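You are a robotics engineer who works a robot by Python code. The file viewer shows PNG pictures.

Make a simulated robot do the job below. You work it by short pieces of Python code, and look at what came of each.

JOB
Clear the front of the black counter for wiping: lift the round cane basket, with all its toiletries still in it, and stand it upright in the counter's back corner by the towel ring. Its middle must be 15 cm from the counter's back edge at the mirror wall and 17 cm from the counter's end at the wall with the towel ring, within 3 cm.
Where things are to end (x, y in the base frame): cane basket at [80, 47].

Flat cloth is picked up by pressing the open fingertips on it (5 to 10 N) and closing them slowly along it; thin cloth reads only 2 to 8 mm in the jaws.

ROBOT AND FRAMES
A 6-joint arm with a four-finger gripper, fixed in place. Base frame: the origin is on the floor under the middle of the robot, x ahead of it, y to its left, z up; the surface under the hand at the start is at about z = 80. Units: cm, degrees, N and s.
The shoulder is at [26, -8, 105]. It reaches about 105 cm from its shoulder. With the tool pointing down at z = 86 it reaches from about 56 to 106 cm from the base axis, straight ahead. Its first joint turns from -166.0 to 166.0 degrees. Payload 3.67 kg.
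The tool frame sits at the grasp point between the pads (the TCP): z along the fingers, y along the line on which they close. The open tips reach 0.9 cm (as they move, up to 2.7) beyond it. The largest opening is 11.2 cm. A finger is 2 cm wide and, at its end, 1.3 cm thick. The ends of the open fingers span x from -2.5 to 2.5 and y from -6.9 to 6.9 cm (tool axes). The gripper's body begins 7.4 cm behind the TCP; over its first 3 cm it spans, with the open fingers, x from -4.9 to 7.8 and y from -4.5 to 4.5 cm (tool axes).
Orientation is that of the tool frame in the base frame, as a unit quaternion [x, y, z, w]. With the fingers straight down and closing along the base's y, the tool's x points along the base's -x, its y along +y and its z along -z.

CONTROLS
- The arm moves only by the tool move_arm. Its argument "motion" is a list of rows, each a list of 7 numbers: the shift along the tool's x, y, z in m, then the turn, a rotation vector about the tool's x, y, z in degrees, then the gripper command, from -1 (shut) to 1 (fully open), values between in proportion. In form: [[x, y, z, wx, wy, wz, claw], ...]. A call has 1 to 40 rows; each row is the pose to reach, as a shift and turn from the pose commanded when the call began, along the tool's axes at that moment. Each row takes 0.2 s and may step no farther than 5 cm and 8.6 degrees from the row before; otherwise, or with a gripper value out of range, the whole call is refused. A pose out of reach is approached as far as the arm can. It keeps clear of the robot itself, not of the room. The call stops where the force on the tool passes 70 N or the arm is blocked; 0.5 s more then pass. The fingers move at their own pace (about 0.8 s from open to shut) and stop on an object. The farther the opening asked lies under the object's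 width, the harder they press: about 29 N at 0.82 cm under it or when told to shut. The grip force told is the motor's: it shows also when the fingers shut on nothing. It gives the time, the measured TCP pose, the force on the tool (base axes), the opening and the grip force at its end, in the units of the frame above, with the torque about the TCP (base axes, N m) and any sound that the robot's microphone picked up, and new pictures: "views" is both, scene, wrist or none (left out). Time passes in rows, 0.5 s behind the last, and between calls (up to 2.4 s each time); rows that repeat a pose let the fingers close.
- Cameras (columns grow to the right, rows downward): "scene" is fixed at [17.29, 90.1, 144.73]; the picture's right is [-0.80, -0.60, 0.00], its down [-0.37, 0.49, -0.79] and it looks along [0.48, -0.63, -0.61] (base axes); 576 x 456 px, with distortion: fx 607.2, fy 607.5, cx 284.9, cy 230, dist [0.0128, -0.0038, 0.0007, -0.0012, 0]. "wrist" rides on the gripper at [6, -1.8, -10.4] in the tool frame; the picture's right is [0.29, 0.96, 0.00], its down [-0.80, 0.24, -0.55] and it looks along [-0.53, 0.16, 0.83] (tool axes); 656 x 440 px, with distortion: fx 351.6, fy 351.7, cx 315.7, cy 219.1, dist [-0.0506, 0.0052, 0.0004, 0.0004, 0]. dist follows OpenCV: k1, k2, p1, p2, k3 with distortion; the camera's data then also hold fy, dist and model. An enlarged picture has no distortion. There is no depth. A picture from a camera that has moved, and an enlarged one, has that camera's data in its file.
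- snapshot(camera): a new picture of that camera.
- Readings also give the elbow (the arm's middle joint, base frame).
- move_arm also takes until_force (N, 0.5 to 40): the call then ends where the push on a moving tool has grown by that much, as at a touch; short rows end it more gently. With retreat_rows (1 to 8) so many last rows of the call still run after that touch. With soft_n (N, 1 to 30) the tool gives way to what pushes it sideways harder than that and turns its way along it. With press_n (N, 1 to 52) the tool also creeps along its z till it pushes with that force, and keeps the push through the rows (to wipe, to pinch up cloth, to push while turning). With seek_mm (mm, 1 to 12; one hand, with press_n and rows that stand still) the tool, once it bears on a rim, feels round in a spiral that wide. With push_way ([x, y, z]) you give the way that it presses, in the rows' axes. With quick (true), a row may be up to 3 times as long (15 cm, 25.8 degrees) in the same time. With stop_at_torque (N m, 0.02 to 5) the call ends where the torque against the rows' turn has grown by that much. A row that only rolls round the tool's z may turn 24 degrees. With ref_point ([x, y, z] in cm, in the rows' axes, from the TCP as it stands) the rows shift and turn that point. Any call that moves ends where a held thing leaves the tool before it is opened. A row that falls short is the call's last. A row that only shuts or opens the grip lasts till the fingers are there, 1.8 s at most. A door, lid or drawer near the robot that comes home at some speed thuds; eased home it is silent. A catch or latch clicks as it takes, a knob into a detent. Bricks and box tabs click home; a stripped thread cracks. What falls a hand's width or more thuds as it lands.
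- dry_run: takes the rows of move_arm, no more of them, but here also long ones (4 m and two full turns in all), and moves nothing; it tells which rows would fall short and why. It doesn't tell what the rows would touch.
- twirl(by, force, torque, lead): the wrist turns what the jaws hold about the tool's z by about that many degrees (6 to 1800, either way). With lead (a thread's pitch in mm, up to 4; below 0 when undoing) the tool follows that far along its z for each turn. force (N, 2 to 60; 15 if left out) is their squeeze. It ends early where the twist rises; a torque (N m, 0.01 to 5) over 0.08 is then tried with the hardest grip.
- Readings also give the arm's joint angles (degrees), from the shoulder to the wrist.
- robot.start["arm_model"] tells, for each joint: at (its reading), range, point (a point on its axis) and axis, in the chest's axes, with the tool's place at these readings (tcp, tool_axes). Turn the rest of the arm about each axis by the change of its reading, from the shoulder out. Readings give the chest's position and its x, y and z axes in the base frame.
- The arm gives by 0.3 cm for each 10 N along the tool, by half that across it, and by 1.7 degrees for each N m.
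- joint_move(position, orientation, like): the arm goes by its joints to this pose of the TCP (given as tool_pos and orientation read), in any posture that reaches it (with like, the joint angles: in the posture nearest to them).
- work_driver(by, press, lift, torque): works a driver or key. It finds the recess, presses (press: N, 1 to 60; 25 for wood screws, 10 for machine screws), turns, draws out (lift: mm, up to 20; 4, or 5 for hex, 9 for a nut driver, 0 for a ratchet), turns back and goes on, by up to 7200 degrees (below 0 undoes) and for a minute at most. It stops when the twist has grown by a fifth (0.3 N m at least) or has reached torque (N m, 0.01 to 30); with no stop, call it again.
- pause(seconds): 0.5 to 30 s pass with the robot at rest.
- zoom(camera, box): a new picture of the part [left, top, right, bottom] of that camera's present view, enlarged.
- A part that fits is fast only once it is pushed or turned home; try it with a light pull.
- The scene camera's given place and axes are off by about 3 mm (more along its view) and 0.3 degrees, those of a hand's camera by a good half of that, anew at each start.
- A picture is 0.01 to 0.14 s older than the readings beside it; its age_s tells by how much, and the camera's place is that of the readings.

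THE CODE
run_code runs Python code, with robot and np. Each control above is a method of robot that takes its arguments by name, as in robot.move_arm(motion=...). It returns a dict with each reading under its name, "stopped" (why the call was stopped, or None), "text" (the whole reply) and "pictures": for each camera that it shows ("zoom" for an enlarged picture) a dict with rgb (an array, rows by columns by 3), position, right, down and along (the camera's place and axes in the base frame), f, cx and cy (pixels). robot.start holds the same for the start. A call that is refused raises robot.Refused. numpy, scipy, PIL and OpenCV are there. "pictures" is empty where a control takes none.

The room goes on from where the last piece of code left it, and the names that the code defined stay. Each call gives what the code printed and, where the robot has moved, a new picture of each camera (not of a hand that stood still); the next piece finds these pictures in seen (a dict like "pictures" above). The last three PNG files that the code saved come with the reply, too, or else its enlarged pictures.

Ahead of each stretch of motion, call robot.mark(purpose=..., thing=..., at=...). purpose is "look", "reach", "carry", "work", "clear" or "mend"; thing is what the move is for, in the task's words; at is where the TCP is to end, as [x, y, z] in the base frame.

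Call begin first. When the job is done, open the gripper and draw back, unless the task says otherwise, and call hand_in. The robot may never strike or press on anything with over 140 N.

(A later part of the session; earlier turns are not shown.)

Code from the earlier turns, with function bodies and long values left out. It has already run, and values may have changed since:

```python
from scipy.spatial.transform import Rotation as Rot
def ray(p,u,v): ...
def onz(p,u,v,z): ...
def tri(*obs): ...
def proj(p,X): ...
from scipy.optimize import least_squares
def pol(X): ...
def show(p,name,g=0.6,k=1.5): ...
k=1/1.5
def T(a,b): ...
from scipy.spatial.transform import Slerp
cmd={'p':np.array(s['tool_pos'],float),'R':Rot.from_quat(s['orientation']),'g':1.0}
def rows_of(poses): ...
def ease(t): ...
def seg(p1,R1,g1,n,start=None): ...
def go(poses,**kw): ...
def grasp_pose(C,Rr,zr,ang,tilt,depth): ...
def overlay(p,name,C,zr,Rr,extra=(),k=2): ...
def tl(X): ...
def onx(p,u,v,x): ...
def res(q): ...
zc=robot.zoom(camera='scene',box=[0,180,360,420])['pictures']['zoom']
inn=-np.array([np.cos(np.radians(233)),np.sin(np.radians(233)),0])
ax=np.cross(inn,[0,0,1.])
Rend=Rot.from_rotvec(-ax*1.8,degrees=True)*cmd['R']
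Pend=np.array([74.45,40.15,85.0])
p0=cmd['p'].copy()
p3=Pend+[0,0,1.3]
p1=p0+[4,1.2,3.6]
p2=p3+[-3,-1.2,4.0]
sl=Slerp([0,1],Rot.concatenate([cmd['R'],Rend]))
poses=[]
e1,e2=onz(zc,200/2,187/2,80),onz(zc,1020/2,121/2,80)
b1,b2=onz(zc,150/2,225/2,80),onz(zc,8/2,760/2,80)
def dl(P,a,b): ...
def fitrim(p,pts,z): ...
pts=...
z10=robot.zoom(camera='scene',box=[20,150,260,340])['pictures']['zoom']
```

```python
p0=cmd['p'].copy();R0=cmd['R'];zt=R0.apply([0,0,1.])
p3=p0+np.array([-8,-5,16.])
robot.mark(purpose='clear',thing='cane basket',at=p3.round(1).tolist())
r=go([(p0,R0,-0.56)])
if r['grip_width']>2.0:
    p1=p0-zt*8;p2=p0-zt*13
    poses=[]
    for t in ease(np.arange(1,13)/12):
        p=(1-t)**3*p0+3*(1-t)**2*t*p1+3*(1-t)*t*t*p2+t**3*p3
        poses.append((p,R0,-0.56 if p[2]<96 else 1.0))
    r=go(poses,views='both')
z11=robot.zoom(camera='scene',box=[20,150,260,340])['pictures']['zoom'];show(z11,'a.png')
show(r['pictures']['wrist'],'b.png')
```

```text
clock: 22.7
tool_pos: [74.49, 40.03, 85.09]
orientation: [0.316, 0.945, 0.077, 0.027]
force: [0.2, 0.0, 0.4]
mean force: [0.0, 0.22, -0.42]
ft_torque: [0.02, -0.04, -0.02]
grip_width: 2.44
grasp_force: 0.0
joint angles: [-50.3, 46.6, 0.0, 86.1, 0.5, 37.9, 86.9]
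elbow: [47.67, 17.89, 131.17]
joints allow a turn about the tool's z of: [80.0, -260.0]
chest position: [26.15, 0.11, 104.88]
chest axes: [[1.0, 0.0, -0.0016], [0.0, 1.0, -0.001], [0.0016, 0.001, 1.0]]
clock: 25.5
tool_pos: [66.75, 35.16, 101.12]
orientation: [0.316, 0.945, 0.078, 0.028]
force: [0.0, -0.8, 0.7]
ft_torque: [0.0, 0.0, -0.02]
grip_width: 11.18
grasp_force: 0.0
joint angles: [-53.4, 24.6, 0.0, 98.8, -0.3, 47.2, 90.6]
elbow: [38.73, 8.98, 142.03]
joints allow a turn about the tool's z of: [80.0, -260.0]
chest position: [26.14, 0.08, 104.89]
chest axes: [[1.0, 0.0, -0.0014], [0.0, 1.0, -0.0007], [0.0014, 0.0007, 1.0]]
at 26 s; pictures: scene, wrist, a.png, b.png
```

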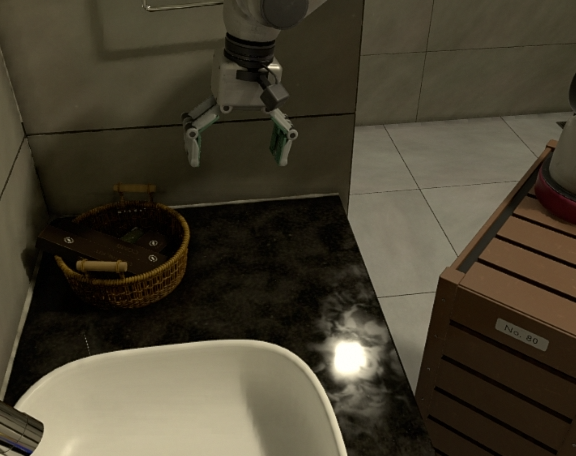

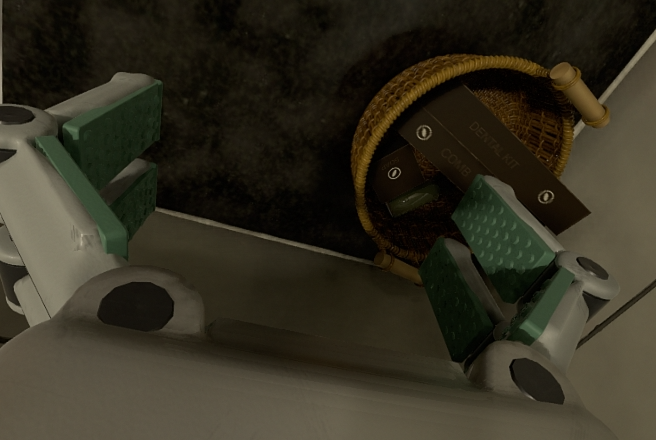

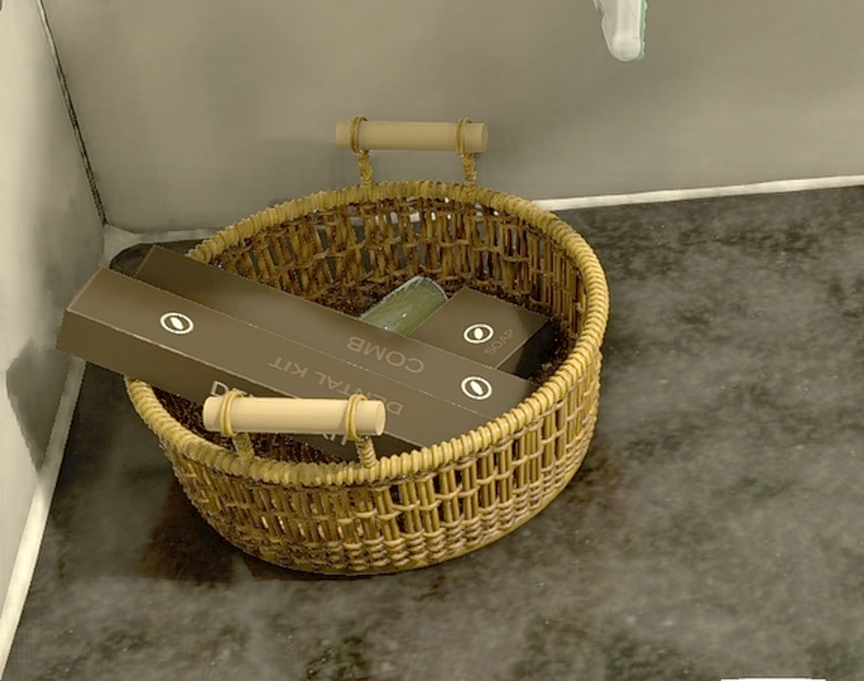

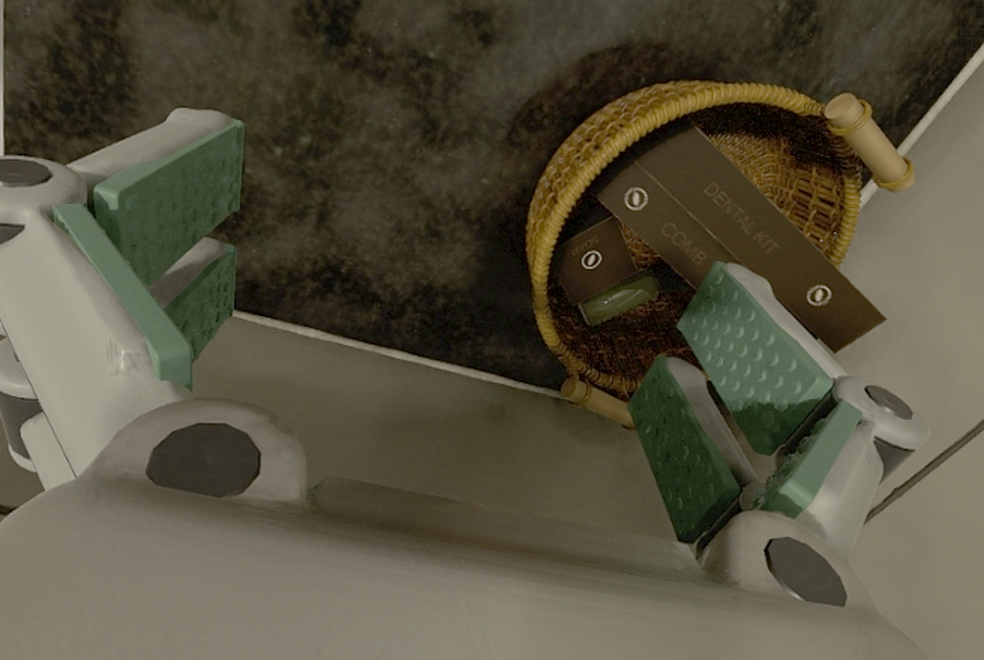

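```python
fitrim(z11,[(205,252),(265,218),(335,197),(410,189),(490,198),(550,222),(588,262),(597,310),(575,365),(530,405),(460,443),(385,467),(300,473),(225,461),(170,433),(138,395)],87.0)
W5=r['pictures']['wrist']
e1,e2=onz(W5,240*k,314*k,80),onz(W5,550*k,392*k,80);b1,b2=onz(W5,978*k,55*k,80),onz(W5,905*k,147*k,80)
fitrim(W5,[(790,101),(735,93),(680,106),(625,137),(580,180),(550,228),(539,280),(549,333),(590,374),(850,185),(848,230)],86.55)
```

```text
87.0 [80.72 46.95  9.64] 0.06 back 14.84 end 17.23
86.55 [79.84 46.74  9.46] 0.06 back 15.18 end 16.29
at 26 s; pictures: none, as the robot has not moved
```

Request:
hand_in()

```text
Handed in.
```

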